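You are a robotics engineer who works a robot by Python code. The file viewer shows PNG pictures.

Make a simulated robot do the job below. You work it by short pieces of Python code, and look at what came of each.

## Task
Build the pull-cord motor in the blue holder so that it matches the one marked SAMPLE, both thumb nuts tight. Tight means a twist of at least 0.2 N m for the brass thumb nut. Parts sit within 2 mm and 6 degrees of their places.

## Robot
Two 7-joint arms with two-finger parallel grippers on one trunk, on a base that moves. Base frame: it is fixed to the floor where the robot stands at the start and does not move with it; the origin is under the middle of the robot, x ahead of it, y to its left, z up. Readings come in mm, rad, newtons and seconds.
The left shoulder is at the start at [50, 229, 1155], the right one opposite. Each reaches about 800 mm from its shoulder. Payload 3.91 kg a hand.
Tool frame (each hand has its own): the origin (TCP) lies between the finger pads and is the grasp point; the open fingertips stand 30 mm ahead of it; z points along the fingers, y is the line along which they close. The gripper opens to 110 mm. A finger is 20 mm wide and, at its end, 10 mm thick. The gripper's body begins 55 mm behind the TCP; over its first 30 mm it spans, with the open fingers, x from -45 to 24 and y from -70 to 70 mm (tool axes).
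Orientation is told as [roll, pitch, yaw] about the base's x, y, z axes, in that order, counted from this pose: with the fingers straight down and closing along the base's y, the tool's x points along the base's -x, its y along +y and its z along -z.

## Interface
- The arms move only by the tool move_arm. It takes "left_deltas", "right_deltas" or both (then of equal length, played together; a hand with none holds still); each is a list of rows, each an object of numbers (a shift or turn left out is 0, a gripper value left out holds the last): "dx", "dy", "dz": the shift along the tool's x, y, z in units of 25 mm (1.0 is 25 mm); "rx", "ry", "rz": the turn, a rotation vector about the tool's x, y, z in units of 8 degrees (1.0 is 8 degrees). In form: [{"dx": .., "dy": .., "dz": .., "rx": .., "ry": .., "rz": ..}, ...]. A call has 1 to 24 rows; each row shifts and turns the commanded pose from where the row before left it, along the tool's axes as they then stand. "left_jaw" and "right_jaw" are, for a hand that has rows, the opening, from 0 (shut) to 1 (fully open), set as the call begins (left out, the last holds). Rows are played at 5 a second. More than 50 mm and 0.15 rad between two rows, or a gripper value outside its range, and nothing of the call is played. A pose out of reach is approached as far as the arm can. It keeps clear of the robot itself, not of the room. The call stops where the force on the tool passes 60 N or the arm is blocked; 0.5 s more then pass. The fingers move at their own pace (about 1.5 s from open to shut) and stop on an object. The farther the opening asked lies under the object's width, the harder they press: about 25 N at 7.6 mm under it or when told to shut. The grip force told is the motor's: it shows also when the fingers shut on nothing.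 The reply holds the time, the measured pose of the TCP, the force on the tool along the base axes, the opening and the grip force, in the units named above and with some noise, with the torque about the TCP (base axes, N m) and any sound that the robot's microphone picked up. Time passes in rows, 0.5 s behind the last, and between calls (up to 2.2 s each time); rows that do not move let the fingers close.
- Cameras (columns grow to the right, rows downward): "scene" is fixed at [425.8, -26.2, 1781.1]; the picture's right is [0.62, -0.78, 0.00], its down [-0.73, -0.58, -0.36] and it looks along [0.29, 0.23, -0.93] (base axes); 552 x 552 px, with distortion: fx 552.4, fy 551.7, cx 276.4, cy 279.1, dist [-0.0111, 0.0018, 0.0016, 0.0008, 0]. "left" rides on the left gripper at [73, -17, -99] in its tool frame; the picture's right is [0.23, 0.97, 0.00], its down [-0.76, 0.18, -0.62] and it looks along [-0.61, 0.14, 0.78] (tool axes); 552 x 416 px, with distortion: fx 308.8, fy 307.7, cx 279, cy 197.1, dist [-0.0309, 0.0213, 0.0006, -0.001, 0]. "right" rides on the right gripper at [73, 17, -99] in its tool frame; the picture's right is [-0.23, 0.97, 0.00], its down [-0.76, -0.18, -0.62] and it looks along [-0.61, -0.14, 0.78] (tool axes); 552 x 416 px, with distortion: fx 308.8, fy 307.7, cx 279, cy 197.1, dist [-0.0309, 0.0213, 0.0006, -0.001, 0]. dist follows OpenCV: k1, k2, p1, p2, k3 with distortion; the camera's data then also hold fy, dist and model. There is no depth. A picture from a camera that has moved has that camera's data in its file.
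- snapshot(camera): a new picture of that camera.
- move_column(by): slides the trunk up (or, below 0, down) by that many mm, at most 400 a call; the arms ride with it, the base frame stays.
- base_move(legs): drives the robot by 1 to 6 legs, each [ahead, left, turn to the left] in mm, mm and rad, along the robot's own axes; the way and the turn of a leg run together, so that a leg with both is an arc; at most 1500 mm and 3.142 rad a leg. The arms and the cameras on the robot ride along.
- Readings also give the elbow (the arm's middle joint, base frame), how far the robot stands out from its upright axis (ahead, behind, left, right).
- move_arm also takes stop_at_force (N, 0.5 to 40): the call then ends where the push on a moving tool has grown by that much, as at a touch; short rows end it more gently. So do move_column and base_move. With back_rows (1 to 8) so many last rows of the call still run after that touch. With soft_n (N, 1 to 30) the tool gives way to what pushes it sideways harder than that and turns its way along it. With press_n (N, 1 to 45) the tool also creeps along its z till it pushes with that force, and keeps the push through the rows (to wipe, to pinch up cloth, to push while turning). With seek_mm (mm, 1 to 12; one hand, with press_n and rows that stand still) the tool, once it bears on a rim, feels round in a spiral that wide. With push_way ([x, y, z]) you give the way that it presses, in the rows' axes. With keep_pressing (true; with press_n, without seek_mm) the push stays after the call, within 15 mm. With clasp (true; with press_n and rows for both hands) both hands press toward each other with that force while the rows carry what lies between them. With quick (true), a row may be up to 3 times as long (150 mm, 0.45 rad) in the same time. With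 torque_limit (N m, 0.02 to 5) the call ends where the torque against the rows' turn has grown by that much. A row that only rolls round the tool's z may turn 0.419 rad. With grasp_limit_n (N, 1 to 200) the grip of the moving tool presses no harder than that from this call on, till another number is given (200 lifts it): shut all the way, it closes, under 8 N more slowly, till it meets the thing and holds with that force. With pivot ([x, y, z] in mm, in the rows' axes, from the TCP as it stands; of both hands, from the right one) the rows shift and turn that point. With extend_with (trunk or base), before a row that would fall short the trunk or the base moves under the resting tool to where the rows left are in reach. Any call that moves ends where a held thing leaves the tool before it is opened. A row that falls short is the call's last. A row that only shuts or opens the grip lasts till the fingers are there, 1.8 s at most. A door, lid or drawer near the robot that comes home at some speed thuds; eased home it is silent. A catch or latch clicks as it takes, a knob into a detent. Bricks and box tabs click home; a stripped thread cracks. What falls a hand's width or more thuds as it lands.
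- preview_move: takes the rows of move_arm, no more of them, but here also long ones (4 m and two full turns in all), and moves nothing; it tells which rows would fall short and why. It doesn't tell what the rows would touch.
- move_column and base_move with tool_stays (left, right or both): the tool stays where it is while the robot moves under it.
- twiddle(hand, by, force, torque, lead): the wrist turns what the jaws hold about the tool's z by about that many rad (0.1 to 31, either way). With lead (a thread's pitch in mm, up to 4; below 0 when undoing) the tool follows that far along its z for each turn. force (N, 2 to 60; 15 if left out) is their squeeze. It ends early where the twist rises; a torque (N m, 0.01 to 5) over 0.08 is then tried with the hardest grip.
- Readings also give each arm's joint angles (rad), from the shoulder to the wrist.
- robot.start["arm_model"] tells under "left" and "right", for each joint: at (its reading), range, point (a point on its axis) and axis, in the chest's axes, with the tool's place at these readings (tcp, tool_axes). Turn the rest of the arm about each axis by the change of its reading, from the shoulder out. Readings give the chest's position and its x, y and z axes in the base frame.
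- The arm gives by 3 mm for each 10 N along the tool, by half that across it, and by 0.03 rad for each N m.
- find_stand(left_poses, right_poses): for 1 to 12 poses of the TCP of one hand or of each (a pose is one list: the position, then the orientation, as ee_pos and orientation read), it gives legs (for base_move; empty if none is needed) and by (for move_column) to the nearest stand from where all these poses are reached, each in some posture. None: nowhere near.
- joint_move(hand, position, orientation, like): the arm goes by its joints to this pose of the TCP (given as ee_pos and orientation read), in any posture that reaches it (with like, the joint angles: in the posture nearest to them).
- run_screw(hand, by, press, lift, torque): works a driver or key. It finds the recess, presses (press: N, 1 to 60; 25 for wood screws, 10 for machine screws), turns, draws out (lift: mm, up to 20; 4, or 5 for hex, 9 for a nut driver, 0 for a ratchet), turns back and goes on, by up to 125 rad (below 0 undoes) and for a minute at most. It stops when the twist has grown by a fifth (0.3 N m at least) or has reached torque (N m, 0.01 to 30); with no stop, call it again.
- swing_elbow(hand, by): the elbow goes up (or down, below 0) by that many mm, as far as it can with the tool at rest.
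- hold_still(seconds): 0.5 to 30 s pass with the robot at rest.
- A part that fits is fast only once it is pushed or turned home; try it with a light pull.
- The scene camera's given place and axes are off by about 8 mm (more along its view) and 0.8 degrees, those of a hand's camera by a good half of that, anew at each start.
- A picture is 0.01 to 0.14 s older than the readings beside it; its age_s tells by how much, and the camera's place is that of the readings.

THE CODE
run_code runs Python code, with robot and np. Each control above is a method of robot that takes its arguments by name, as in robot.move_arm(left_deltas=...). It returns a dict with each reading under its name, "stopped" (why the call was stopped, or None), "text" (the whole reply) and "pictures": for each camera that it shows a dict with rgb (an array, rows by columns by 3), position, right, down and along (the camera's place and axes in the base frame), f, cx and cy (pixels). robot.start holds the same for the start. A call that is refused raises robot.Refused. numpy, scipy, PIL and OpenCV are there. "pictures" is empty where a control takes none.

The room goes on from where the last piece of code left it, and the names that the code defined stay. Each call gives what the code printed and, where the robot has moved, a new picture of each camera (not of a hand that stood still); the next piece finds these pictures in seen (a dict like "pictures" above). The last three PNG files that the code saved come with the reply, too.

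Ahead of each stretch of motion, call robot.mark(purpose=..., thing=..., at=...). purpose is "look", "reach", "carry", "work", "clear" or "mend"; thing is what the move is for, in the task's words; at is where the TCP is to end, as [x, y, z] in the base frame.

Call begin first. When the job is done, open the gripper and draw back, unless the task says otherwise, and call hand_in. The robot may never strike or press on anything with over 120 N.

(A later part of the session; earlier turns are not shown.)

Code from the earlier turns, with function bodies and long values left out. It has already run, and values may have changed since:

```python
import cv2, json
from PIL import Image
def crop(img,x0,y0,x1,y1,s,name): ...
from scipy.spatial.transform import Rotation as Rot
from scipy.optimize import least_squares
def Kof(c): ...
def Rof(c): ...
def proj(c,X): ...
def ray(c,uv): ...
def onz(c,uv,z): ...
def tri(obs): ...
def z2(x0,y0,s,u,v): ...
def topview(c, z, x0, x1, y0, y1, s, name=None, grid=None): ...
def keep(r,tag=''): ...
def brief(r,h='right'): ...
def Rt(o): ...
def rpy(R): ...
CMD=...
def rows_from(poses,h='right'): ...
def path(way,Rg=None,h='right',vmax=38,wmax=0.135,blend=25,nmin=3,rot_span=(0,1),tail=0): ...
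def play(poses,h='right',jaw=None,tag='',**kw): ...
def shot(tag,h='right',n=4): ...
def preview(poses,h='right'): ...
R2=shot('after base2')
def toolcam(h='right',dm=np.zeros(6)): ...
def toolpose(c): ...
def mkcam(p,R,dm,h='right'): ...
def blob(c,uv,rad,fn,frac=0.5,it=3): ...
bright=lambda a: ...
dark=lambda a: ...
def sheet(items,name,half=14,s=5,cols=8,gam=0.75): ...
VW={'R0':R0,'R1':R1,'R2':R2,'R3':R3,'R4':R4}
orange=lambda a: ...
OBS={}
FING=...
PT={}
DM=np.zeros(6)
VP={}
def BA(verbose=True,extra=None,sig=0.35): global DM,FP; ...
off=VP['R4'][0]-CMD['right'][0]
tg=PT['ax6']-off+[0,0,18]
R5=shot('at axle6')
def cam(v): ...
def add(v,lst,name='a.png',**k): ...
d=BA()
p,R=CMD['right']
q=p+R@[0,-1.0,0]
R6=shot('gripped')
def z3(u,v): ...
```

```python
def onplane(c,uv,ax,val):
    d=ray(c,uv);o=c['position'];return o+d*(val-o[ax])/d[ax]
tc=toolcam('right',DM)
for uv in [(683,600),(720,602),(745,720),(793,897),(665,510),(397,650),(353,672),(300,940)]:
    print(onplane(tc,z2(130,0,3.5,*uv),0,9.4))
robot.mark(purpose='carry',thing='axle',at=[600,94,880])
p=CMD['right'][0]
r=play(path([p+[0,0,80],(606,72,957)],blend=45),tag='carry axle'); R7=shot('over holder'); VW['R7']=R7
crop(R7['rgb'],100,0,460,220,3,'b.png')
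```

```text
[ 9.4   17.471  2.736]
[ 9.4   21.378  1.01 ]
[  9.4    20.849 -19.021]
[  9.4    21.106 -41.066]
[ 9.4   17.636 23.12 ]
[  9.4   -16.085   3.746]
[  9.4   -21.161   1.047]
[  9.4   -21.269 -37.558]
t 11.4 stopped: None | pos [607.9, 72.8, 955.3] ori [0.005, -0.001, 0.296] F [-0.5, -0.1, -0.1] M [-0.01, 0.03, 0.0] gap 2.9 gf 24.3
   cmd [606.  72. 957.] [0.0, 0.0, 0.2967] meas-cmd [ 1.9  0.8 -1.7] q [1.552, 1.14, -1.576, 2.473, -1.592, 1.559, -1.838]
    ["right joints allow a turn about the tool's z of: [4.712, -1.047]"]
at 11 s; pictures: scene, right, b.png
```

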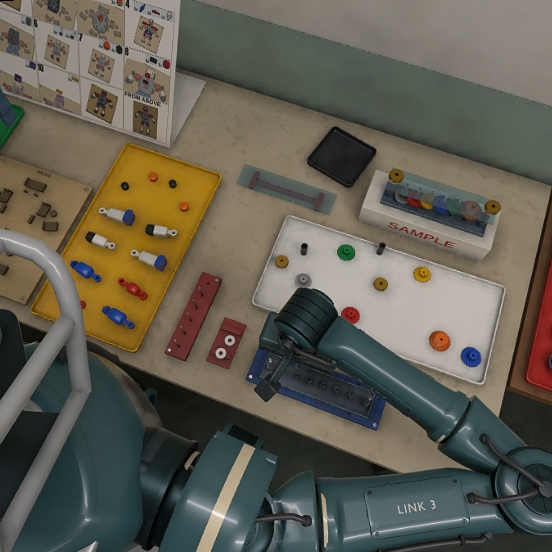

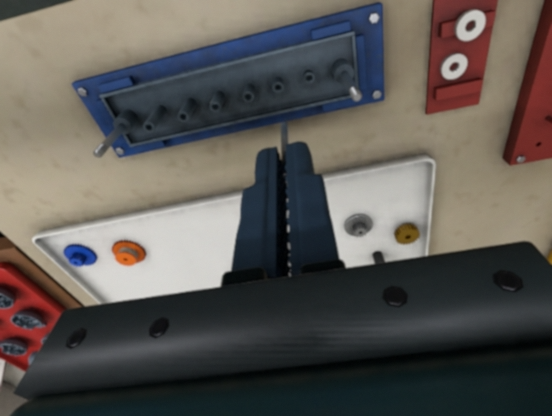

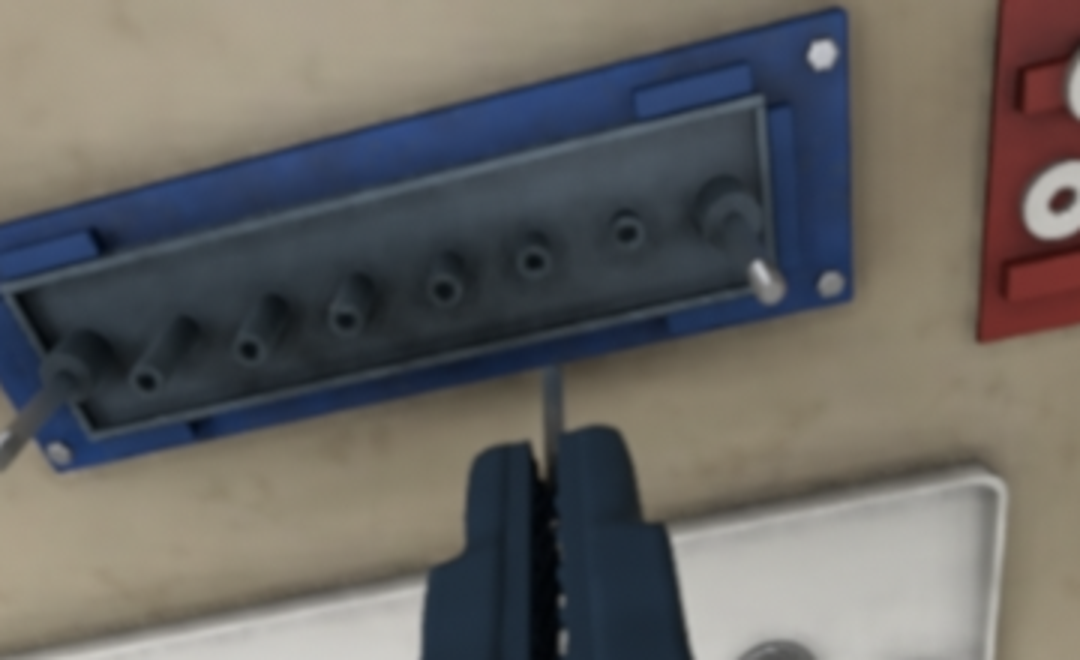

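```python
def z4(u,v): return z2(100,0,3,u,v)
for n in ['b1','b2','b3','b4','b5','b6']: del OBS[(n,'R0')]
del OBS[('b1','R1')]
add('R7',[('b6',z4(147,381),3,dark),('b5',z4(250,349),3,dark),('b4',z4(346,318),3,dark),('b3',z4(445,289),3,dark),('b2',z4(534,260),3,dark),('b1',z4(627,231),3,dark),
('hNL',None,7,bright),('hFL',None,6,bright),('w1',None,5,dark),('w2',None,5,dark),('rackfar',None,5,bright),('nut1',None,3,dark),('grey',None,2,dark),('hNR',(82,91),5,bright),('hFR',(119.5,150.5),4,bright)],'a.png')
add('R0',[('hNR',z3(119,525),3,bright)],None); add('R1',[('hFR',(9.5,112),3,bright)],None)
d=BA()
def zoom(c,u,v,half,s,name=None,gam=0.7,pts=(),hw=None):
    hw=hw or half
    M=np.array([[1/s,0,u-hw+0.5/s],[0,1/s,v-half+0.5/s]])
    im=cv2.warpAffine(c['f32'],M,(int(2*hw*s),int(2*half*s)),flags=cv2.INTER_CUBIC|cv2.WARP_INVERSE_MAP)
    im=(np.clip(im/np.percentile(im,99.7),0,1)**gam*255).astype(np.uint8)
    st=5 if half<=30 else 10 if half<=60 else 20
    for g in range(int(np.ceil((u-hw)/st)*st),int(u+hw),st):
        x=int((g-u+hw)*s); cv2.line(im,(x,0),(x,8),(255,255,0),1); cv2.putText(im,str(g),(x-12,20),0,0.38,(255,255,0),1)
    for g in range(int(np.ceil((v-half)/st)*st),int(v+half),st):
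        y=int((g-v+half)*s); cv2.line(im,(0,y),(8,y),(255,255,0),1); cv2.putText(im,str(g),(10,y+4),0,0.38,(255,255,0),1)
    for pt in pts:
        col=pt[2] if len(pt)>2 else (0,255,0)
        cv2.circle(im,(int((pt[0]-u+hw)*s),int((pt[1]-v+half)*s)),2,col,-1)
    if name: Image.fromarray(im).save(name)
    return im
tc=toolcam('right',DM)
ax=proj(tc,[[0,0,z] for z in range(40,81,5)]); print(ax)
zoom(R7,284,130,25,16,'b.png',pts=[tuple(a) for a in ax])
```

```text
mount [ 6.352 -2.417  0.356] [-0.169 -0.292  0.019] sd [0.484 0.34  0.903] [0.116 0.135 0.099] finger [ 0.795  9.4   29.988] rms {'fing': 0.41, 'R0': 0.68, 'R1': 0.16, 'R2': 0.07, 'R3': 0.07, 'R4': 0.07, 'R5': 0.06, 'R7': 0.12}
  big hNR R0 [ 0.334 -1.805]
rackfar [660.909 298.032 813.759] [0.662 0.418 1.21 ]
hFL [612.044 150.564 808.342] [0.616 0.489 1.124]
hNL [558.2   134.532 808.149] [0.624 0.508 1.308]
w1 [557.721 202.35  812.635] [0.599 0.509 1.241]
w2 [587.071 206.246 805.666] [0.635 0.523 1.269]
ax6 [645.132 307.13  856.85 ] [0.898 0.352 1.63 ]
ax5 [620.855 299.583 854.888] [1.122 0.356 3.106]
ax4 [595.687 292.08  855.572] [0.818 0.338 2.942]
nut1 [766.8   225.7   815.101] [0.812 0.527 1.176]
cap1 [742.941 453.964 807.428] [1.16  0.925 1.793]
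cap2 [756.076 550.492 807.289] [1.291 1.431 1.911]
cap3 [704.729 581.138 806.397] [1.337 2.212 2.807]
grey [761.875 170.215 816.018] [0.781 0.564 1.163]
nut2 [845.294  50.348 815.   ] [1.627 1.474 1.875]
b6 [636.505 -25.612 840.168] [1.007 0.983 1.833]
b5 [628.588  -0.271 835.538] [0.908 0.805 1.713]
b4 [621.263  23.512 830.949] [0.832 0.684 1.617]
b3 [613.909  47.571 826.351] [0.77  0.602 1.533]
b2 [607.267  69.747 820.96 ] [0.728 0.556 1.475]
hNR [626.125 -89.598 803.866] [1.33  1.407 2.675]
hFR [677.482 -69.871 809.709] [1.408 1.432 2.261]
R0 [ 0.771 -0.272 -0.88 ] [ 0.296  0.009 -0.585]
R1 [ 0.449 -0.123  0.365] [ 0.355 -0.153 -0.4  ]
R2 [-0.077  0.154  0.123] [0.186 0.069 0.259]
R3 [ 0.202  0.343 -0.294] [ 0.142 -0.175  0.754]
R4 [-0.307 -0.15   0.024] [-0.154  0.074 -0.491]
R5 [-0.2   -0.068 -0.27 ] [ 0.034  0.167 -0.301]
R7 [-0.012 -0.131  0.639] [-0.571 -0.165  0.364]
[[284.628 151.653]
 [284.446 146.826]
 [284.272 142.227]
 [284.107 137.842]
 [283.948 133.656]
 [283.796 129.656]
 [283.651 125.83 ]
 [283.512 122.166]
 [283.379 118.655]]
at 11 s; pictures: a.png, b.png
```

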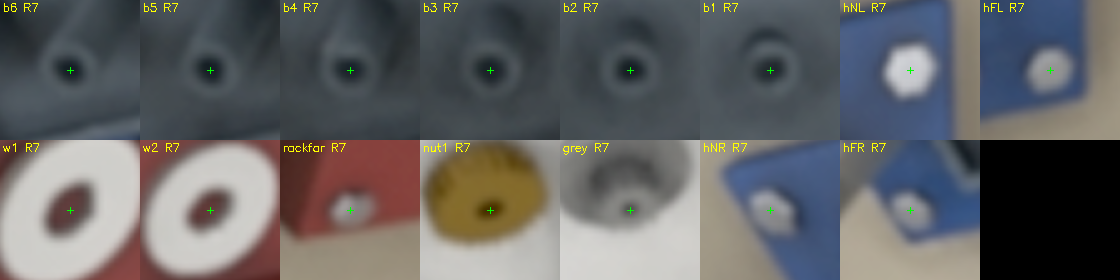

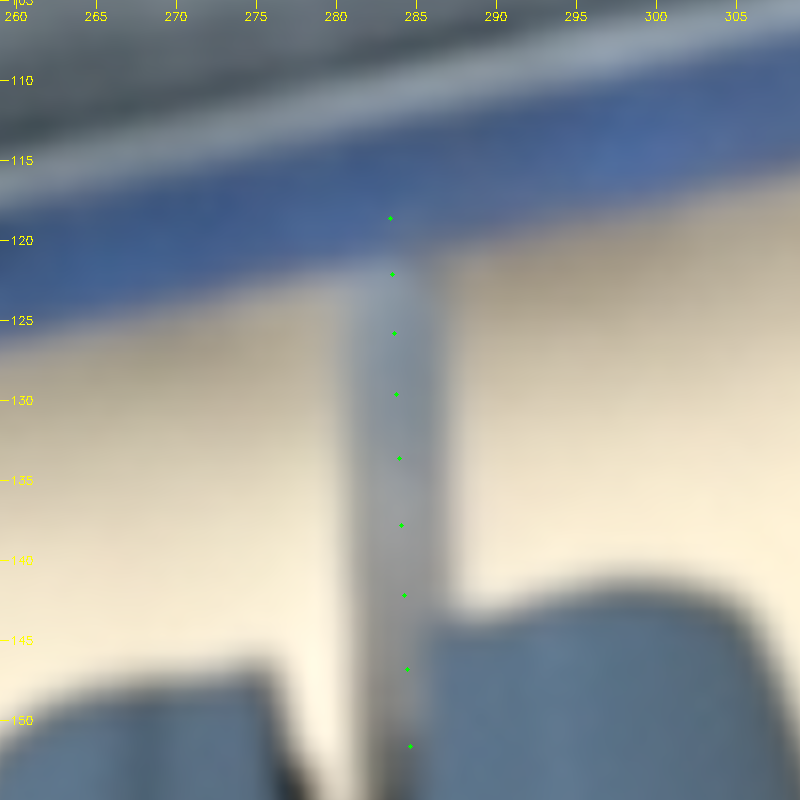

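```python
del OBS[('hNR','R0')]
PT['b1']=onz(cam('R7'),OBS[('b1','R7')],816.2); print(PT['b1'])
pa,Ra=VP['R7']; off=pa-CMD['right'][0]; print(off,rpy(Ra))
TIP=np.array([0.5,0,75])
tg=PT['b1']+[0,0,7]-Ra@TIP-off
r=play(path([tg+[0,0,30],tg],vmax=18),tag='over b1'); R8=shot('over b1'); VW['R8']=R8
add('R8',[(n,None,4,dark) for n in ['b6','b5','b4','b3','b2']]+[('hNL',None,9,bright),('hFL',None,7,bright),('w1',None,7,dark),('w2',None,7,dark),('nut1',None,3,dark)],'a.png')
zoom(R8,284,122,30,14,'b.png',hw=40)
```

```text
[600.195  92.914 816.2  ]
[ 1.637  0.847 -0.852] [ 0.003 -0.001  0.296]
t 12.9 stopped: None | pos [598.6, 92.0, 898.6] ori [0.003, 0.0, 0.294] F [-0.6, 0.8, -1.4] M [-0.02, -0.03, 0.0] gap 3.0 gf 24.9
   cmd [599.026  91.943 899.052] [0.0, 0.0, 0.2967] meas-cmd [-0.426  0.057 -0.452] q [1.405, 1.038, -1.674, 2.447, -1.813, 1.475, -1.747]
    ["right joints allow a turn about the tool's z of: [4.712, -1.222]"]
at 13 s; pictures: scene, right, a.png, b.png
```

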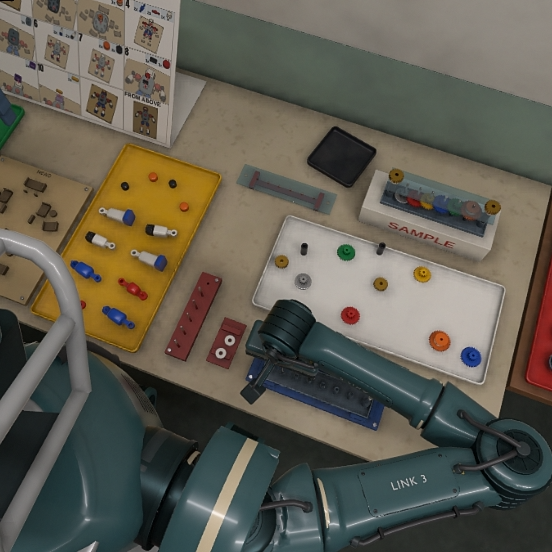

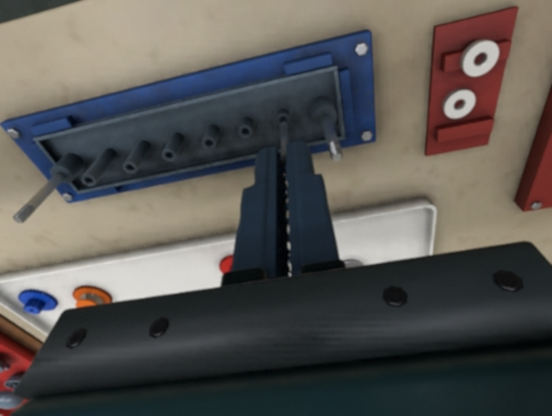

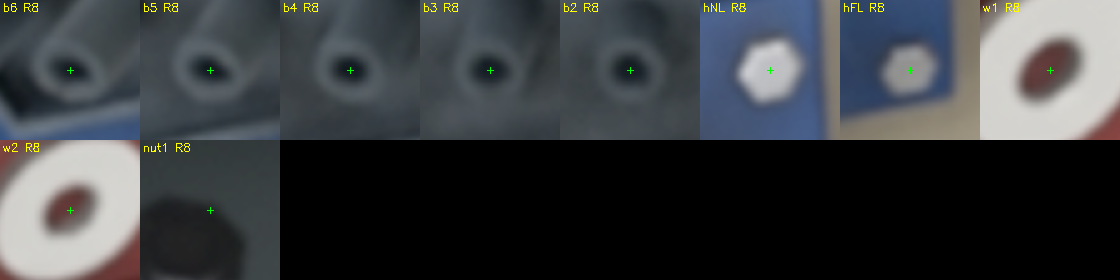

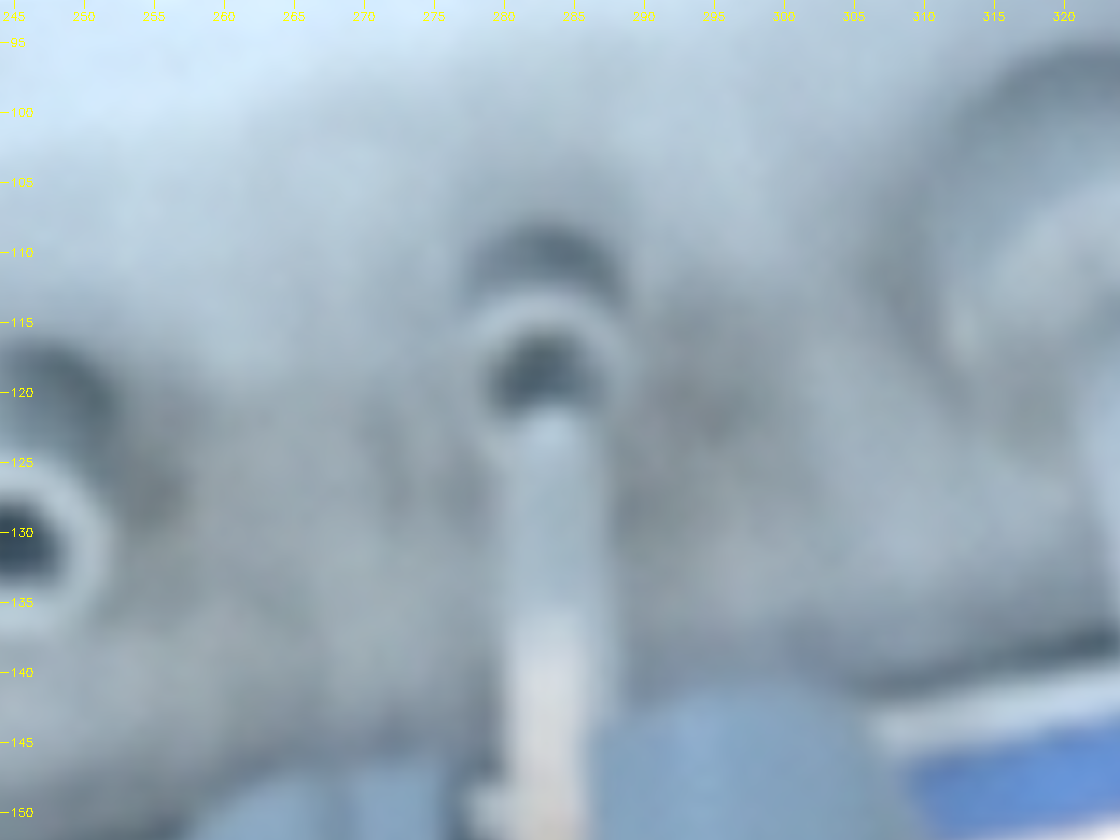

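```python
del OBS[('nut1','R8')]
OBS[('b1','R8')]=np.array([283.0,119.2])
BS=['b1','b2','b3','b4','b5','b6']
def extra(X):
    B=np.array([X[n] for n in BS]); d=B[5,:2]-B[0,:2]; d/=np.linalg.norm(d); nrm=np.array([-d[1],d[0]])
    z=B[:,2]; k=np.arange(6); zf=np.polyval(np.polyfit(k,z,1),k)
    return np.r_[((B[1:5,:2]-B[0,:2])@nrm)/0.1,(z-zf)/0.2,(X['hNL'][2]-X['hFL'][2])/0.2]
d=BA(extra=extra)
def intool(v,X): p,R=VP[v]; return (np.array(X)-p)@R
print('b1 in tool',intool('R8',PT['b1']))
tc=toolcam('right',DM)
print(proj(tc,[[0.5,0,z] for z in (70,71,72,73,74)]))
print(np.linalg.norm(np.diff([PT[n][:2] for n in BS],axis=0),axis=1))
```

```text
mount [ 6.4   -2.339  0.423] [-0.167 -0.332  0.077] sd [0.474 0.321 0.901] [0.106 0.128 0.095] finger [ 0.796  9.388 29.985] rms {'fing': 0.43, 'R0': 0.15, 'R1': 0.17, 'R2': 0.07, 'R3': 0.07, 'R4': 0.07, 'R5': 0.06, 'R7': 0.1, 'R8': 0.07}
rackfar [660.904 297.968 813.893] [0.626 0.391 1.141]
hFL [611.862 150.718 808.569] [0.574 0.394 1.037]
hNL [558.034 134.62  808.564] [0.557 0.394 1.049]
w1 [557.676 202.36  812.901] [0.553 0.446 1.13 ]
w2 [586.988 206.218 805.982] [0.584 0.465 1.156]
ax6 [645.144 307.076 856.874] [0.886 0.338 1.609]
ax5 [620.872 299.552 854.874] [1.114 0.339 3.088]
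ax4 [595.709 292.075 855.481] [0.806 0.32  2.907]
nut1 [766.642 225.567 815.282] [0.757 0.485 1.133]
cap1 [743.092 453.761 807.593] [1.145 0.912 1.77 ]
cap2 [756.315 550.237 807.481] [1.278 1.418 1.881]
cap3 [705.028 580.932 806.553] [1.328 2.201 2.785]
grey [761.648 170.126 816.198] [0.726 0.507 1.123]
nut2 [844.96   50.194 815.175] [1.596 1.44  1.837]
b6 [635.602 -24.951 841.064] [0.852 0.741 1.41 ]
b5 [627.962   0.23  836.222] [0.754 0.587 1.309]
b4 [620.799  23.82  831.382] [0.693 0.5   1.244]
b3 [613.511  47.915 826.585] [0.658 0.449 1.22 ]
b2 [606.809  70.001 821.712] [0.645 0.419 1.24 ]
b1 [599.794  93.151 816.92 ] [0.644 0.412 1.317]
hFR [676.46  -69.035 810.613] [1.322 1.311 2.088]
R0 [ 0.233 -0.409  0.089] [-0.14  -0.106 -0.036]
R1 [ 0.296 -0.171  0.364] [ 0.378 -0.07  -0.585]
R2 [-0.18   0.071  0.091] [0.104 0.199 0.188]
R3 [ 0.137  0.279 -0.313] [ 0.127 -0.123  0.702]
R4 [-0.338 -0.205  0.035] [-0.173  0.105 -0.523]
R5 [-0.199 -0.121 -0.241] [ 0.011  0.156 -0.326]
R7 [-0.229  0.06   0.364] [-0.172 -0.084  0.09 ]
R8 [ 0.761  0.111 -0.083] [ 0.164 -0.131 -0.045]
b1 in tool [-0.825 -0.466 81.222]
[[283.454 124.997]
 [283.427 124.252]
 [283.399 123.515]
 [283.372 122.783]
 [283.345 122.058]]
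[24.189 23.08  25.173 24.653 26.315]
at 13 s; pictures: none, as the robot has not moved
```

```python
TIP=np.array([0.5,0,72.])
def rel(d,n=3,tail=0,h='right',**kw):
    p,R=CMD[h]; d=np.array(d,float)
    return [(p+R@d*(k+1)/n,R) for k in range(n)]+[(p+R@d,R)]*tail
p,R=CMD['right']
r=play([(p+R@[-1.0,-0.35,3.5],R),(p+R@[-1.3,-0.47,6],R),(p+R@[-1.3,-0.47,7],R)],tag='near b1'); R9=shot('near b1'); VW['R9']=R9
FN={'hNL':(9,bright),'hFL':(7,bright),'w1':(7,dark),'w2':(7,dark),**{b:(4,dark) for b in BS}}
def locate(v,names,show=None,sig=0.2):
    c=VW[v]; p0,R0_=toolpose(c); uv={}
    for it in range(2):
        cc=cam(v)
        for n in names:
            rad,fn=FN[n]; q=blob(c,proj(cc,PT[n])[0],rad,fn)
            if q is not None: uv[n]=q
        ns=list(uv)
        def res(x):
            k=mkcam(p0+x[:3],Rot.from_rotvec(x[3:]).as_matrix()@R0_,DM)
            return np.r_[((proj(k,[PT[n] for n in ns])-[uv[n] for n in ns])/sig).ravel(),x[:3]/0.7,x[3:]/0.001]
        s=least_squares(res,np.zeros(6),loss='cauchy',f_scale=2,x_scale='jac')
        VP[v]=(p0+s.x[:3],Rot.from_rotvec(s.x[3:]).as_matrix()@R0_)
    e=(s.fun[:-6]*sig).reshape(-1,2)
    print(v,'pose',VP[v][0],rpy(VP[v][1])*1000,'d',s.x[:3],'act-cmd',VP[v][0]-c['cmd'][0],'res',{n:round(float(np.linalg.norm(k)),2) for n,k in zip(ns,e)})
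    if show: sheet([(c,[uv[n],proj(cam(v),PT[n])[0]],n) for n in ns],show)
    return {n:uv[n] for n,k in zip(ns,e) if np.linalg.norm(k)<0.6}
locate('R9',['hNL','hFL','w1','w2']+BS[1:])
print('b1 in tool',intool('R9',PT['b1']))
zoom(R9,284,122,30,14,'b.png',hw=40,pts=[tuple(proj(cam('R9'),PT['b1'])[0]),(*proj(tc,TIP)[0],(255,0,0))])
```

```text
t 13.7 stopped: None | pos [599.1, 92.5, 892.4] ori [0.003, 0.0, 0.294] F [-0.2, 0.2, 0.2] M [0.01, 0.01, 0.01] gap 3.0 gf 24.9
   cmd [600.407  91.873 892.052] [0.0, 0.0, 0.2967] meas-cmd [-1.307  0.627  0.348] q [1.389, 1.037, -1.686, 2.436, -1.838, 1.464, -1.752]
    ["right joints allow a turn about the tool's z of: [4.712, -1.222]"]
R9 pose [600.109  92.866 891.184] [  2.967  -0.843 295.605] d [ 0.663  0.403 -0.819] act-cmd [-0.298  0.992 -0.868] res {'hNL': 0.1, 'hFL': 0.33, 'w1': 0.14, 'w2': 0.16, 'b2': 0.17, 'b3': 0.06, 'b4': 0.21, 'b5': 0.06, 'b6': 0.09}
b1 in tool [ 0.28   0.144 74.265]
at 14 s; pictures: scene, right, b.png
```

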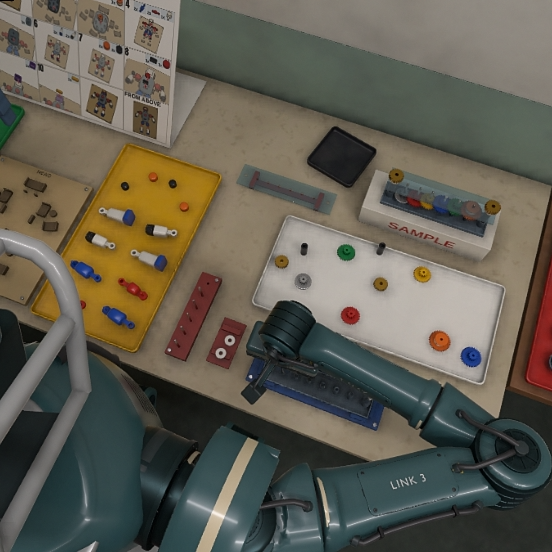

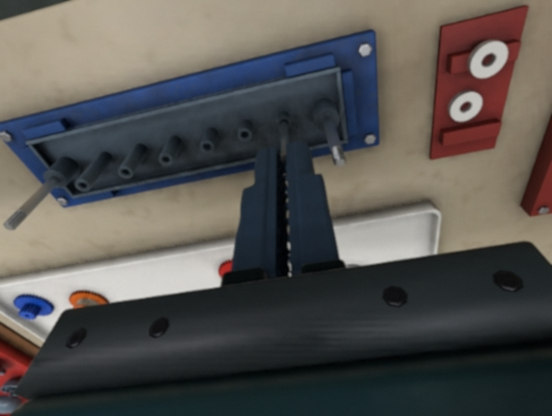

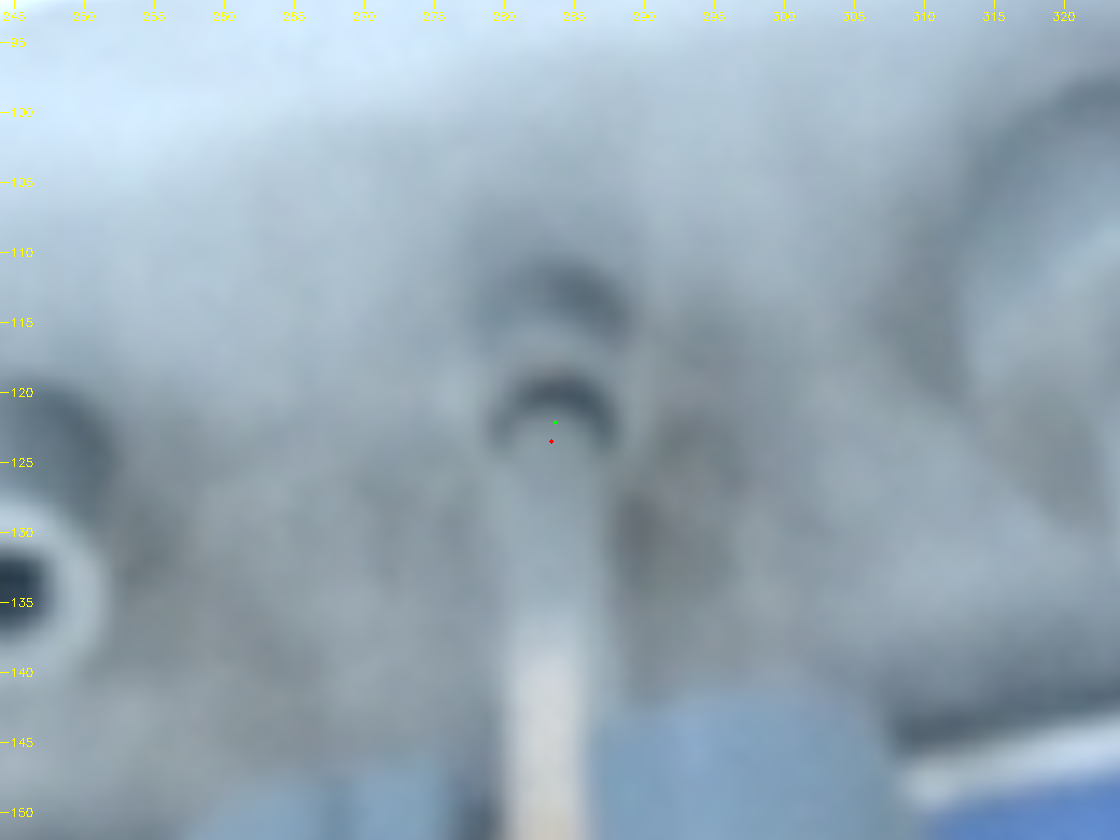

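```python
robot.mark(purpose='work',thing='axle',at=[600,93,880])
r=play(rel([0,0,16],8),stop_at_force=6,tag='insert axle1'); print(r['text'])
R10=shot('ins b1'); VW['R10']=R10
locate('R10',['hNL','hFL','w1','w2']+BS[1:])
print('b1 in tool',intool('R10',PT['b1']))
zoom(R10,284,130,30,14,'b.png',hw=40,pts=[tuple(proj(cam('R10'),PT['b1'])[0]),(*proj(tc,TIP)[0],(255,0,0))])
```

```text
t 15.8 stopped: stopped in row 8 (right hand): the force on the tool changed by as much as was asked; the commanded pose now lies on the row's line, as far along as the tool got | pos [599.7, 92.9, 881.6] ori [0.005, -0.001, 0.295] F [0.0, -0.2, 1.2] M [-0.02, -0.02, 0.05] gap 3.0 gf 24.8
   cmd [600.407  91.873 876.052] [0.0, 0.0, 0.2967] meas-cmd [-0.707  1.027  5.548] q [1.375, 1.031, -1.724, 2.423, -1.881, 1.435, -1.751]
    ["right joints allow a turn about the tool's z of: [4.887, -1.222]", "stopped in row 8 (right hand): the force on the tool changed by as much as was asked; the commanded pose now lies on the row's line, as far along as the tool got"]
time: 15.8
left_ee_pos: [585.0, 680.1, 1122.8]
left_orientation: [-0.001, 0.0, 0.267]
left_ft_force: [-0.9, 0.9, -0.4]
left_moment: [-0.05, 0.02, -0.01]
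left_finger_gap: 110.2
left_gripper_force: 0.0
left_joint angles: [-0.435, 2.173, 0.545, 1.698, 2.11, -1.532, 0.408]
left_elbow: [286.2, 704.0, 1315.5]
right_ee_pos: [599.7, 92.9, 881.6]
right_orientation: [0.005, -0.001, 0.295]
right_ft_force: [0.0, -0.2, 1.2]
right_moment: [-0.02, -0.02, 0.05]
right_finger_gap: 3.0
right_gripper_force: 24.8
right_joint angles: [1.375, 1.031, -1.724, 2.423, -1.881, 1.435, -1.751]
right_elbow: [614.6, -203.4, 1117.3]
right joints allow a turn about the tool's z of: [4.887, -1.222]
trunk travel left (down, up): [-375.0, 128.0]
robot x, y, heading: [270.5, 207.3, 0.264]
stands out: [470.0, 295.0, 551.0, 546.0]
chest position: [273.6, 204.3, 1153.8]
chest axes: [[0.9646, 0.2636, 0.0001], [-0.2636, 0.9646, -0.0001], [-0.0001, 0.0, 1.0]]
stopped in row 8 (right hand): the force on the tool changed by as much as was asked; the commanded pose now lies on the row's line, as far along as the tool got
R10 pose [600.4    92.926 880.742] [  3.309  -2.103 295.911] d [ 0.258 -0.153 -0.5  ] act-cmd [-0.007  1.053  4.69 ] res {'hNL': 0.16, 'hFL': 0.31, 'w1': 0.19, 'w2': 0.1, 'b2': 0.28, 'b3': 0.36, 'b4': 0.18, 'b5': 0.22, 'b6': 0.22}
b1 in tool [ 0.648  0.18  63.821]
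at 16 s; pictures: scene, right, b.png
```

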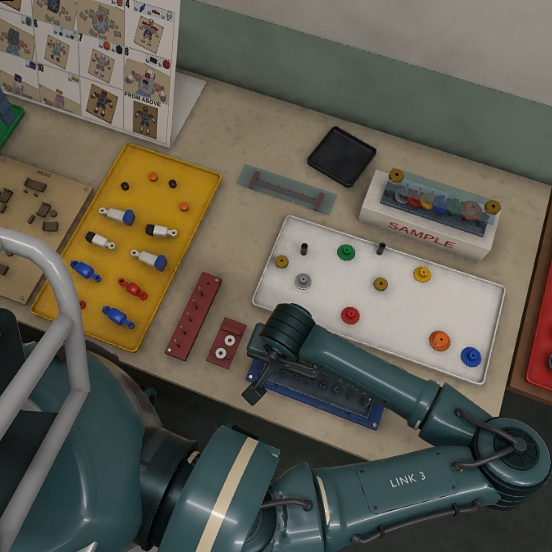

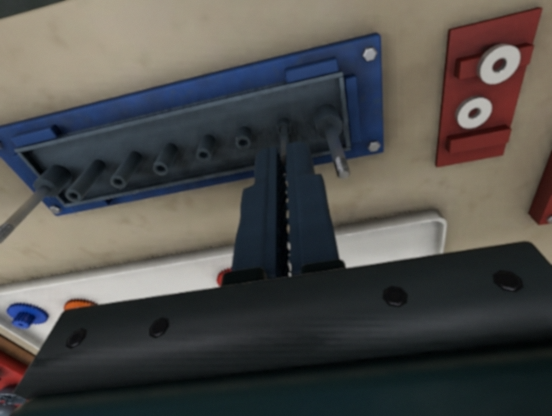

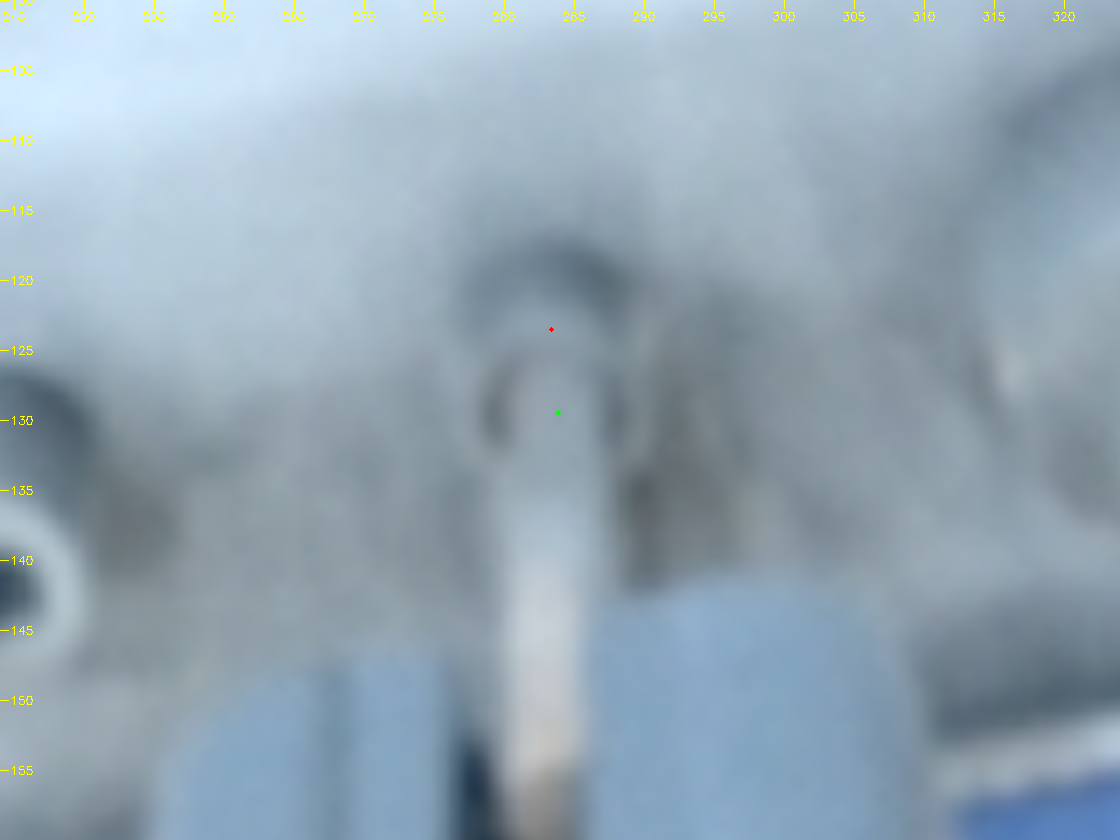

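```python
CMD['right'][0][2]=881.3
r=play(rel([0,0,0],5),press_n=12,tag='press axle1')
R11=shot('press b1'); VW['R11']=R11
locate('R11',['hNL','hFL','w1','w2']+BS[1:])
print('b1 in tool',intool('R11',PT['b1']))
```

```text
t 17.0 stopped: None | pos [599.6, 93.2, 881.5] ori [0.003, -0.001, 0.295] F [0.2, -0.4, 11.2] M [-0.09, 0.04, 0.0] gap 3.0 gf 24.9
   cmd [600.407  91.873 881.3  ] [0.0, 0.0, 0.2967] meas-cmd [-0.807  1.327  0.2  ] q [1.374, 1.028, -1.724, 2.421, -1.883, 1.436, -1.751]
    ["right joints allow a turn about the tool's z of: [4.887, -1.222]"]
R11 pose [600.354  93.337 880.589] [  1.537  -2.453 296.255] d [ 0.322 -0.022 -0.53 ] act-cmd [-0.053  1.464 -0.711] res {'hNL': 0.17, 'hFL': 0.42, 'w1': 0.18, 'w2': 0.12, 'b2': 0.42, 'b3': 0.21, 'b4': 0.13, 'b5': 0.23, 'b6': 0.15}
b1 in tool [ 0.746 -0.113 63.667]
at 17 s; pictures: scene
```

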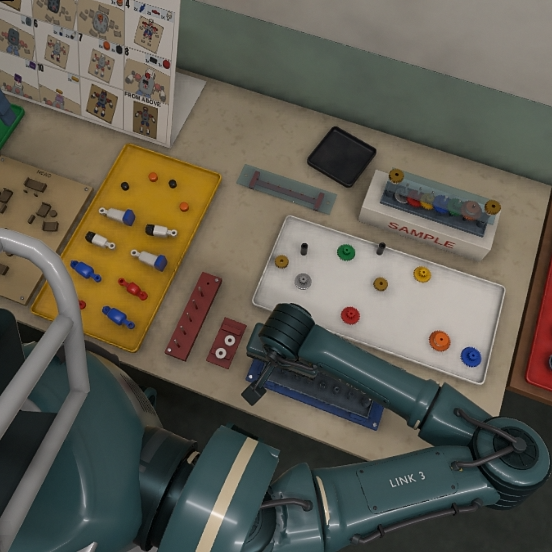

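```python
robot.mark(purpose='clear',thing='axle',at=[600,93,925])
p,R=CMD['right']
OFFR=np.array([-0.6,1.2,-0.3])
def fetch_axle(P,jaw=12):
    p,R=CMD['right']
    tg=np.array([P[0],P[1],874.5])-OFFR
    ps=path([[p[0],p[1],930],[tg[0],tg[1],925],tg],blend=28,vmax=36)
    robot.mark(purpose='clear',thing='axle',at=[float(p[0]),float(p[1]),925])
    r=play([(p,R)],jaw=jaw,tag='release')
    robot.mark(purpose='reach',thing='axle',at=tg.tolist())
    return play(ps,tag='to axle')
r=fetch_axle(PT['ax5']); R12=shot('at ax5'); VW['R12']=R12
FN.update({'nut1':(4,dark),'grey':(3,dark),'ax4':(4,bright),'rackfar':(7,bright)})
locate('R12',['nut1','grey','ax4','w2'],show='a.png')
print(intool('R12',PT['ax5']))
AXP=[tuple(a) for a in proj(tc,[[0,0,z] for z in (17.5,30,45,62)])]
zoom(R12,284,150,40,10,'b.png',pts=AXP)
```

```text
t 18.0 stopped: None | pos [599.5, 93.1, 881.6] ori [0.003, 0.001, 0.295] F [-0.1, 0.1, -0.2] M [0.01, -0.02, 0.02] gap 11.9 gf 0.1
   cmd [600.407  91.873 881.3  ] [0.0, 0.0, 0.2967] meas-cmd [-0.907  1.227  0.3  ] q [1.374, 1.03, -1.723, 2.423, -1.881, 1.436, -1.749]
    ["right joints allow a turn about the tool's z of: [4.887, -1.222]"]
t 20.6 stopped: None | pos [621.4, 299.2, 870.5] ori [0.0, 0.002, 0.296] F [-1.3, 0.1, -0.4] M [0.01, 0.01, 0.02] gap 11.9 gf 0.1
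   cmd [621.472 298.352 874.8  ] [0.0, 0.0, 0.2967] meas-cmd [-0.072  0.848 -4.3  ] q [1.386, 0.29, -1.681, 1.859, -1.787, 1.466, -1.581]
    ["right joints allow a turn about the tool's z of: [4.712, -1.396]"]
R12 pose [621.692 299.591 870.342] [  0.345   1.854 294.508] d [0.272 0.38  0.016] act-cmd [ 0.22   1.239 -4.458] res {'nut1': 2.65, 'grey': 0.15, 'ax4': 0.21, 'w2': 0.15}
[ 0.767  0.195 15.47 ]
at 21 s; pictures: scene, right, a.png, b.png
```

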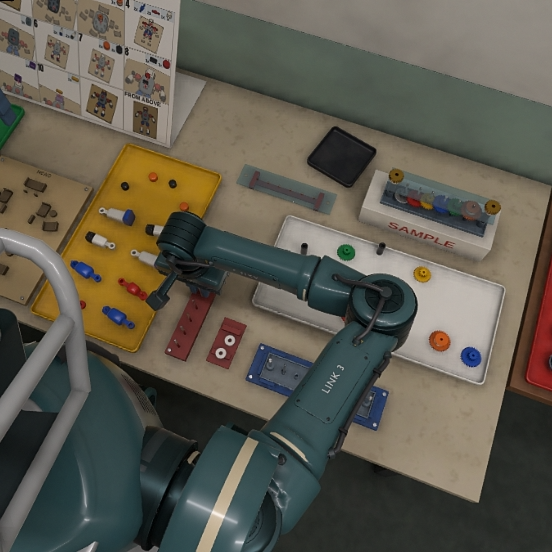

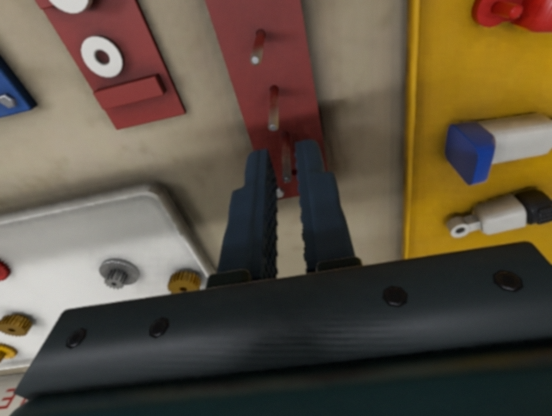

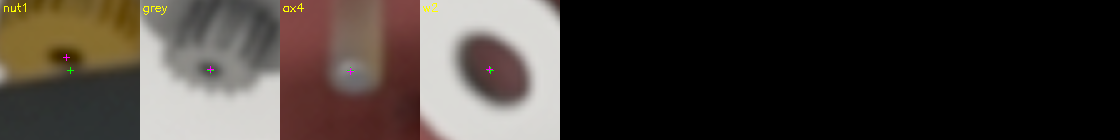

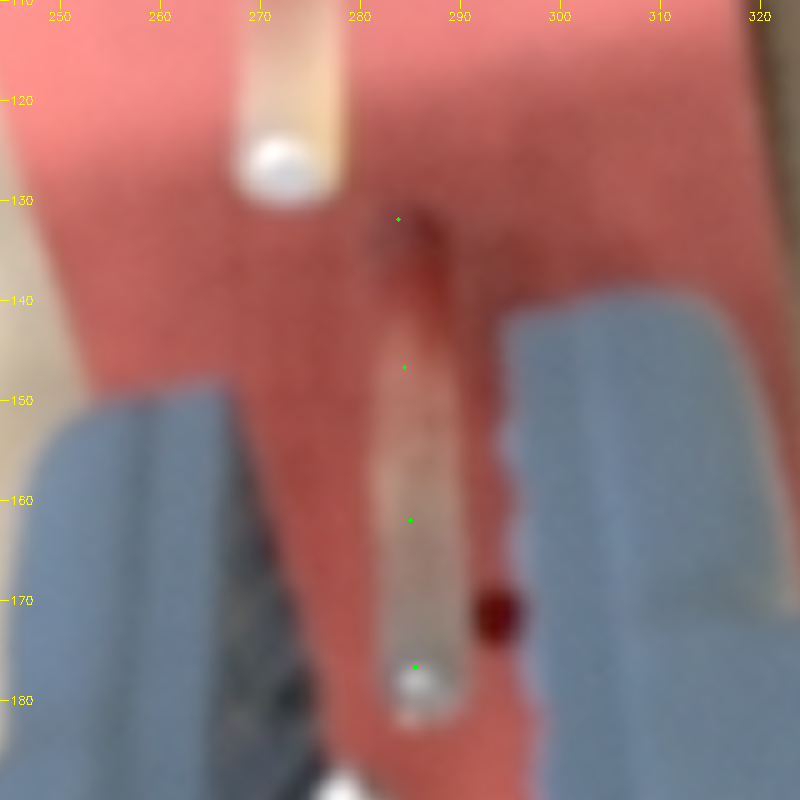

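```python
CMD['right'][0][2]=870.7
OFFH=np.array([0.3,1.0,-0.8]); RACT=Rt([0.003,-0.001,0.2956])
def grip_axle(dy=0,dx=0):
    p,R=CMD['right']; q=p+R@[dx,dy,0]
    return play([(q,R)],jaw=0,tag='grip axle')
def carry_axle(b,tip,gap=4):
    p,R=CMD['right']
    tg=PT[b]+[0,0,gap]-RACT@tip-OFFH
    robot.mark(purpose='carry',thing='axle',at=tg.tolist())
    zt=882+tip[2]
    return play(path([[p[0],p[1],zt+4],[tg[0],tg[1],zt+4],tg+[0,0,12],tg],blend=32,vmax=36),tag='carry axle')
NV=[20]
def look(tag):
    NV[0]+=1; v='V%d'%NV[0]; VW[v]=shot(tag); return v
def axle_view(b,tip,free):
    v=look('over '+b)
    uv=locate(v,['hNL','hFL','w1','w2','hNR','hFR']+free)
    for n in uv: OBS[(n,v)]=uv[n]
    e=intool(v,PT[b]); print(b,'in tool',e,'minus tip',e-tip)
    zoom(VW[v],284,128,25,16,'b.png',hw=30,pts=[tuple(proj(cam(v),PT[b])[0]),(*proj(tc,tip)[0],(255,0,0))])
    return v,e-tip
PT['hNR']=onz(cam('R7'),OBS[('hNR','R7')],808.56); PT['hFR']=onz(cam('R7'),OBS[('hFR','R7')],808.56); FN.update(hNR=(7,bright),hFR=(5,bright))
r=grip_axle(dy=0.3)
if r['right_gripper_force']<15: r=play(rel([0,0,0],2))
TIP=np.array([0.7,0,67.9])
r=carry_axle('b2',TIP)
v,e=axle_view('b2',TIP,BS[2:])
```

```text
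t 21.2 stopped: None | pos [621.3, 299.3, 870.3] ori [0.001, 0.0, 0.296] F [-0.6, -0.2, -0.6] M [0.02, 0.02, -0.01] gap 2.7 gf 25.0
   cmd [621.385 298.639 870.7  ] [0.0, 0.0, 0.2967] meas-cmd [-0.085  0.661 -0.4  ] q [1.386, 0.29, -1.681, 1.859, -1.787, 1.466, -1.581]
    ["right joints allow a turn about the tool's z of: [4.712, -1.396]"]
t 24.2 stopped: None | pos [605.0, 70.2, 892.9] ori [0.0, 0.002, 0.296] F [-0.4, 1.0, 0.4] M [-0.01, 0.0, -0.02] gap 2.7 gf 24.8
   cmd [607.173  68.99  894.412] [0.0, 0.0, 0.2967] meas-cmd [-2.173  1.21  -1.512] q [1.354, 1.134, -1.653, 2.445, -1.845, 1.464, -1.841]
    ["right joints allow a turn about the tool's z of: [4.887, -1.047]"]
V21 pose [605.666  70.189 892.343] [  0.131   1.005 296.516] d [ 1.121 -0.481 -0.516] act-cmd [-1.506  1.199 -2.07 ] res {'hNL': 0.16, 'hFL': 0.27, 'w1': 0.12, 'w2': 0.05, 'hNR': 0.13, 'hFR': 0.4, 'b3': 0.47, 'b4': 0.4, 'b5': 0.15, 'b6': 0.6}
b2 in tool [-1.108 -0.523 70.63 ] minus tip [-1.808 -0.523  2.73 ]
at 24 s; pictures: scene, right, b.png
```

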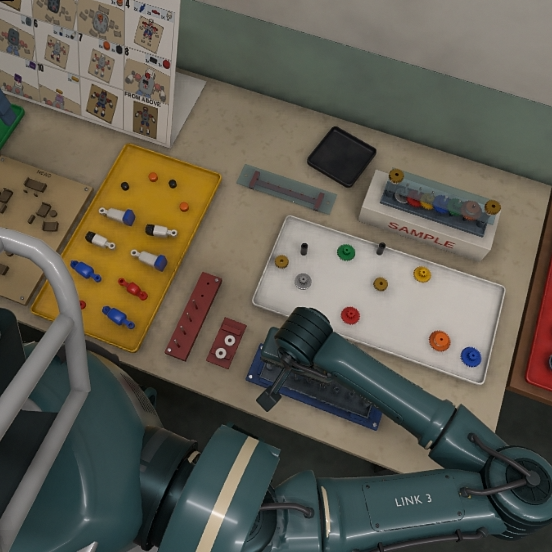

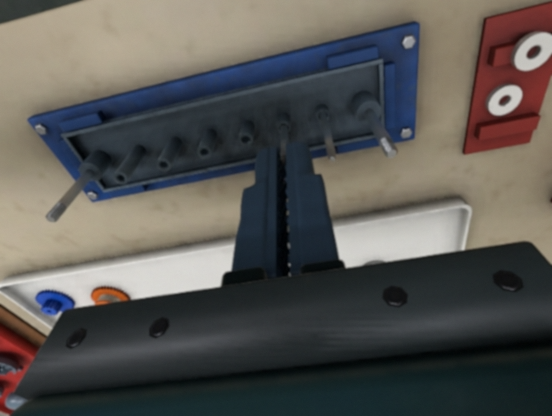

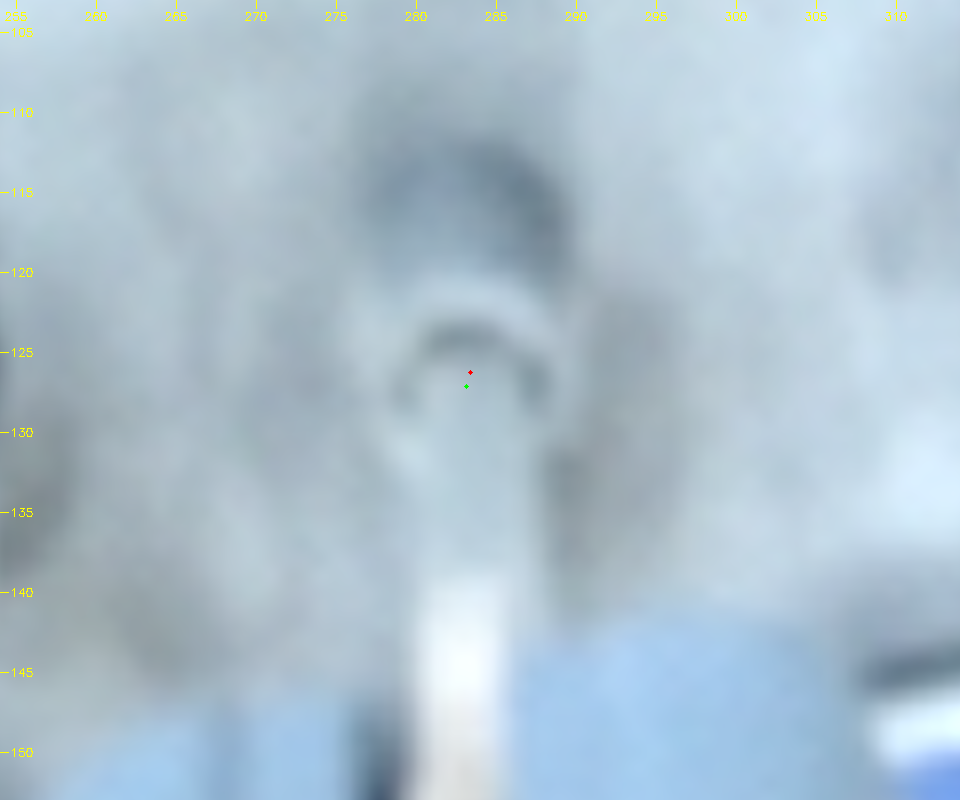

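```python
def insert_axle(v,b,dx,dy,tip,extra=2.2,f=7):
    p,R=CMD['right']; z0=VP[v][0][2]-tip[2]; D=z0-808.7+extra
    robot.mark(purpose='work',thing='axle',at=[float(PT[b][0]),float(PT[b][1]),float(808.7+tip[2])])
    zs=[0.6,1.6,3.2,5.2,7.5]
    while zs[-1]<D-8: zs.append(zs[-1]+4)
    zs+=list(np.linspace(zs[-1],D,5)[1:])
    ps=[(p+R@[dx,dy,z],R) for z in zs]
    r=play(ps,stop_at_force=f,tag='insert '+b)
    w=look('in '+b); locate(w,['hNL','hFL','w1','w2','hNR','hFR']+BS[BS.index(b)+1:])
    print('tip z',VP[w][0][2]-tip[2],b,'in tool',intool(w,PT[b]))
    if r['stopped']: CMD['right'][0][2]=VP[w][0][2]+0.7
    zoom(VW[w],284,140,30,12,'b.png',hw=30,pts=[tuple(proj(cam(w),PT[b])[0])])
    return r,w
r,w=insert_axle(v,'b2',-1.1,-0.5,TIP)
```

```text
t 26.4 stopped: None | pos [608.7, 69.3, 876.7] ori [0.003, 0.001, 0.295] F [-0.5, -0.4, 5.4] M [-0.03, 0.01, -0.03] gap 2.7 gf 24.8
   cmd [608.371  68.834 876.47 ] [0.0, 0.0, 0.2967] meas-cmd [0.329 0.466 0.23 ] q [1.314, 1.127, -1.676, 2.419, -1.897, 1.433, -1.852]
    ["right joints allow a turn about the tool's z of: [4.887, -1.222]"]
V22 pose [608.118  69.873 876.156] [  1.268   0.524 294.859] d [ 0.507 -0.204 -0.717] act-cmd [-0.253  1.04  -0.314] res {'hNL': 0.14, 'hFL': 0.19, 'w2': 0.11, 'hNR': 1.02, 'hFR': 1.19, 'b3': 0.7, 'b4': 0.07, 'b5': 0.09, 'b6': 0.13}
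tip z 808.2557646837254 b2 in tool [ 1.187  0.433 54.445]
at 26 s; pictures: scene, right, b.png
```

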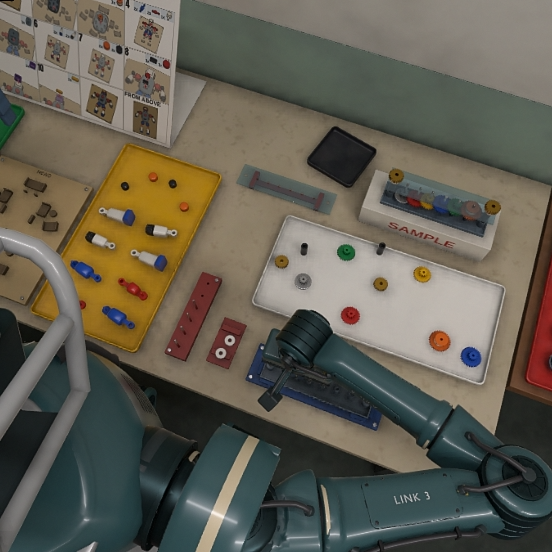

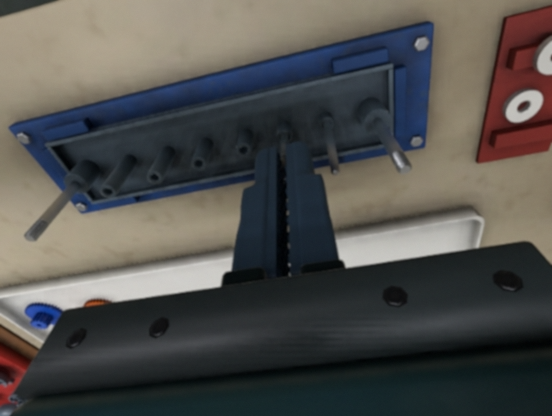

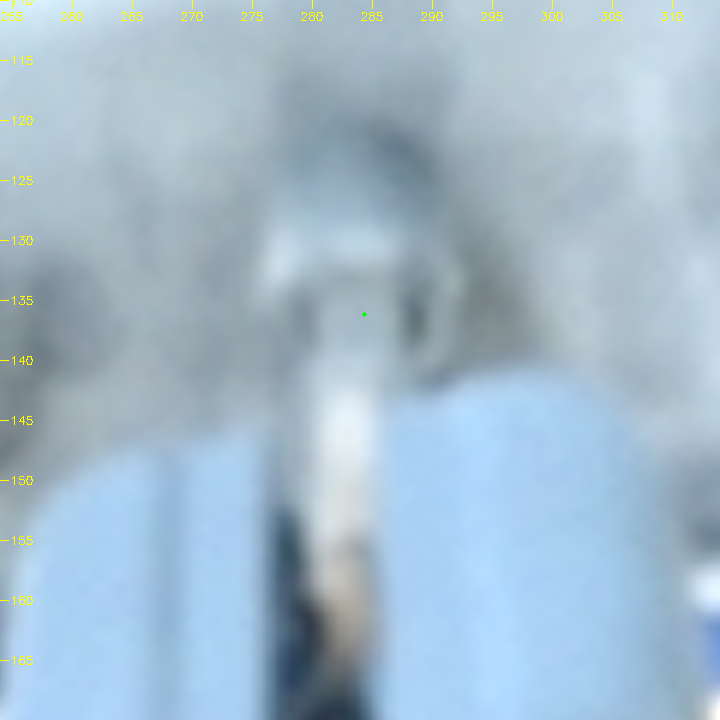

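```python
OFFR=np.array([0.1,1.2,-0.4])
def rack_view(n,nxt=None):
    v=look('at '+n); c=VW[v]
    uv=locate(v,['grey','w1','w2','hFL']+([nxt] if nxt else []))
    for k in uv:
        if not k.startswith('ax'): OBS[(k,v)]=uv[k]
    print(n,'in tool',intool(v,PT[n]))
    zoom(c,284,150,40,10,'b.png',pts=AXP)
    return v
q=blob(R12,(255,60),4,bright); PT['ax3']=onz(cam('R12'),q,856); print(PT['ax3'])
for k in ('ax3','ax2','ax1'): FN[k]=(4,bright)
r=fetch_axle(PT['ax4']); v=rack_view('ax4')
```

```text
[570.869 284.953 856.   ]
t 27.4 stopped: None | pos [608.7, 69.2, 876.7] ori [0.001, 0.002, 0.295] F [0.2, -0.4, 0.3] M [-0.04, -0.01, 0.01] gap 11.7 gf 0.0
   cmd [608.371  68.834 876.47 ] [0.0, 0.0, 0.2967] meas-cmd [0.329 0.366 0.23 ] q [1.316, 1.127, -1.676, 2.419, -1.895, 1.435, -1.85]
    ["right joints allow a turn about the tool's z of: [4.887, -1.222]"]
t 30.0 stopped: None | pos [594.5, 293.3, 873.6] ori [0.001, 0.002, 0.295] F [-0.2, 0.1, 1.0] M [0.01, 0.0, 0.0] gap 11.7 gf 0.0
   cmd [595.609 290.875 874.9  ] [0.0, 0.0, 0.2967] meas-cmd [-1.109  2.425 -1.3  ] q [1.346, 0.291, -1.653, 1.948, -1.826, 1.517, -1.497]
    ["right joints allow a turn about the tool's z of: [4.712, -1.571]"]
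V23 pose [594.35  293.239 873.734] [ -0.376   1.098 296.087] d [ 0.493 -0.516  0.768] act-cmd [-1.259  2.365 -1.166] res {'grey': 2.67, 'w1': 1.05, 'w2': 0.19, 'hFL': 0.39}
ax4 in tool [-0.98  -1.504 18.252]
at 30 s; pictures: scene, right, b.png
```

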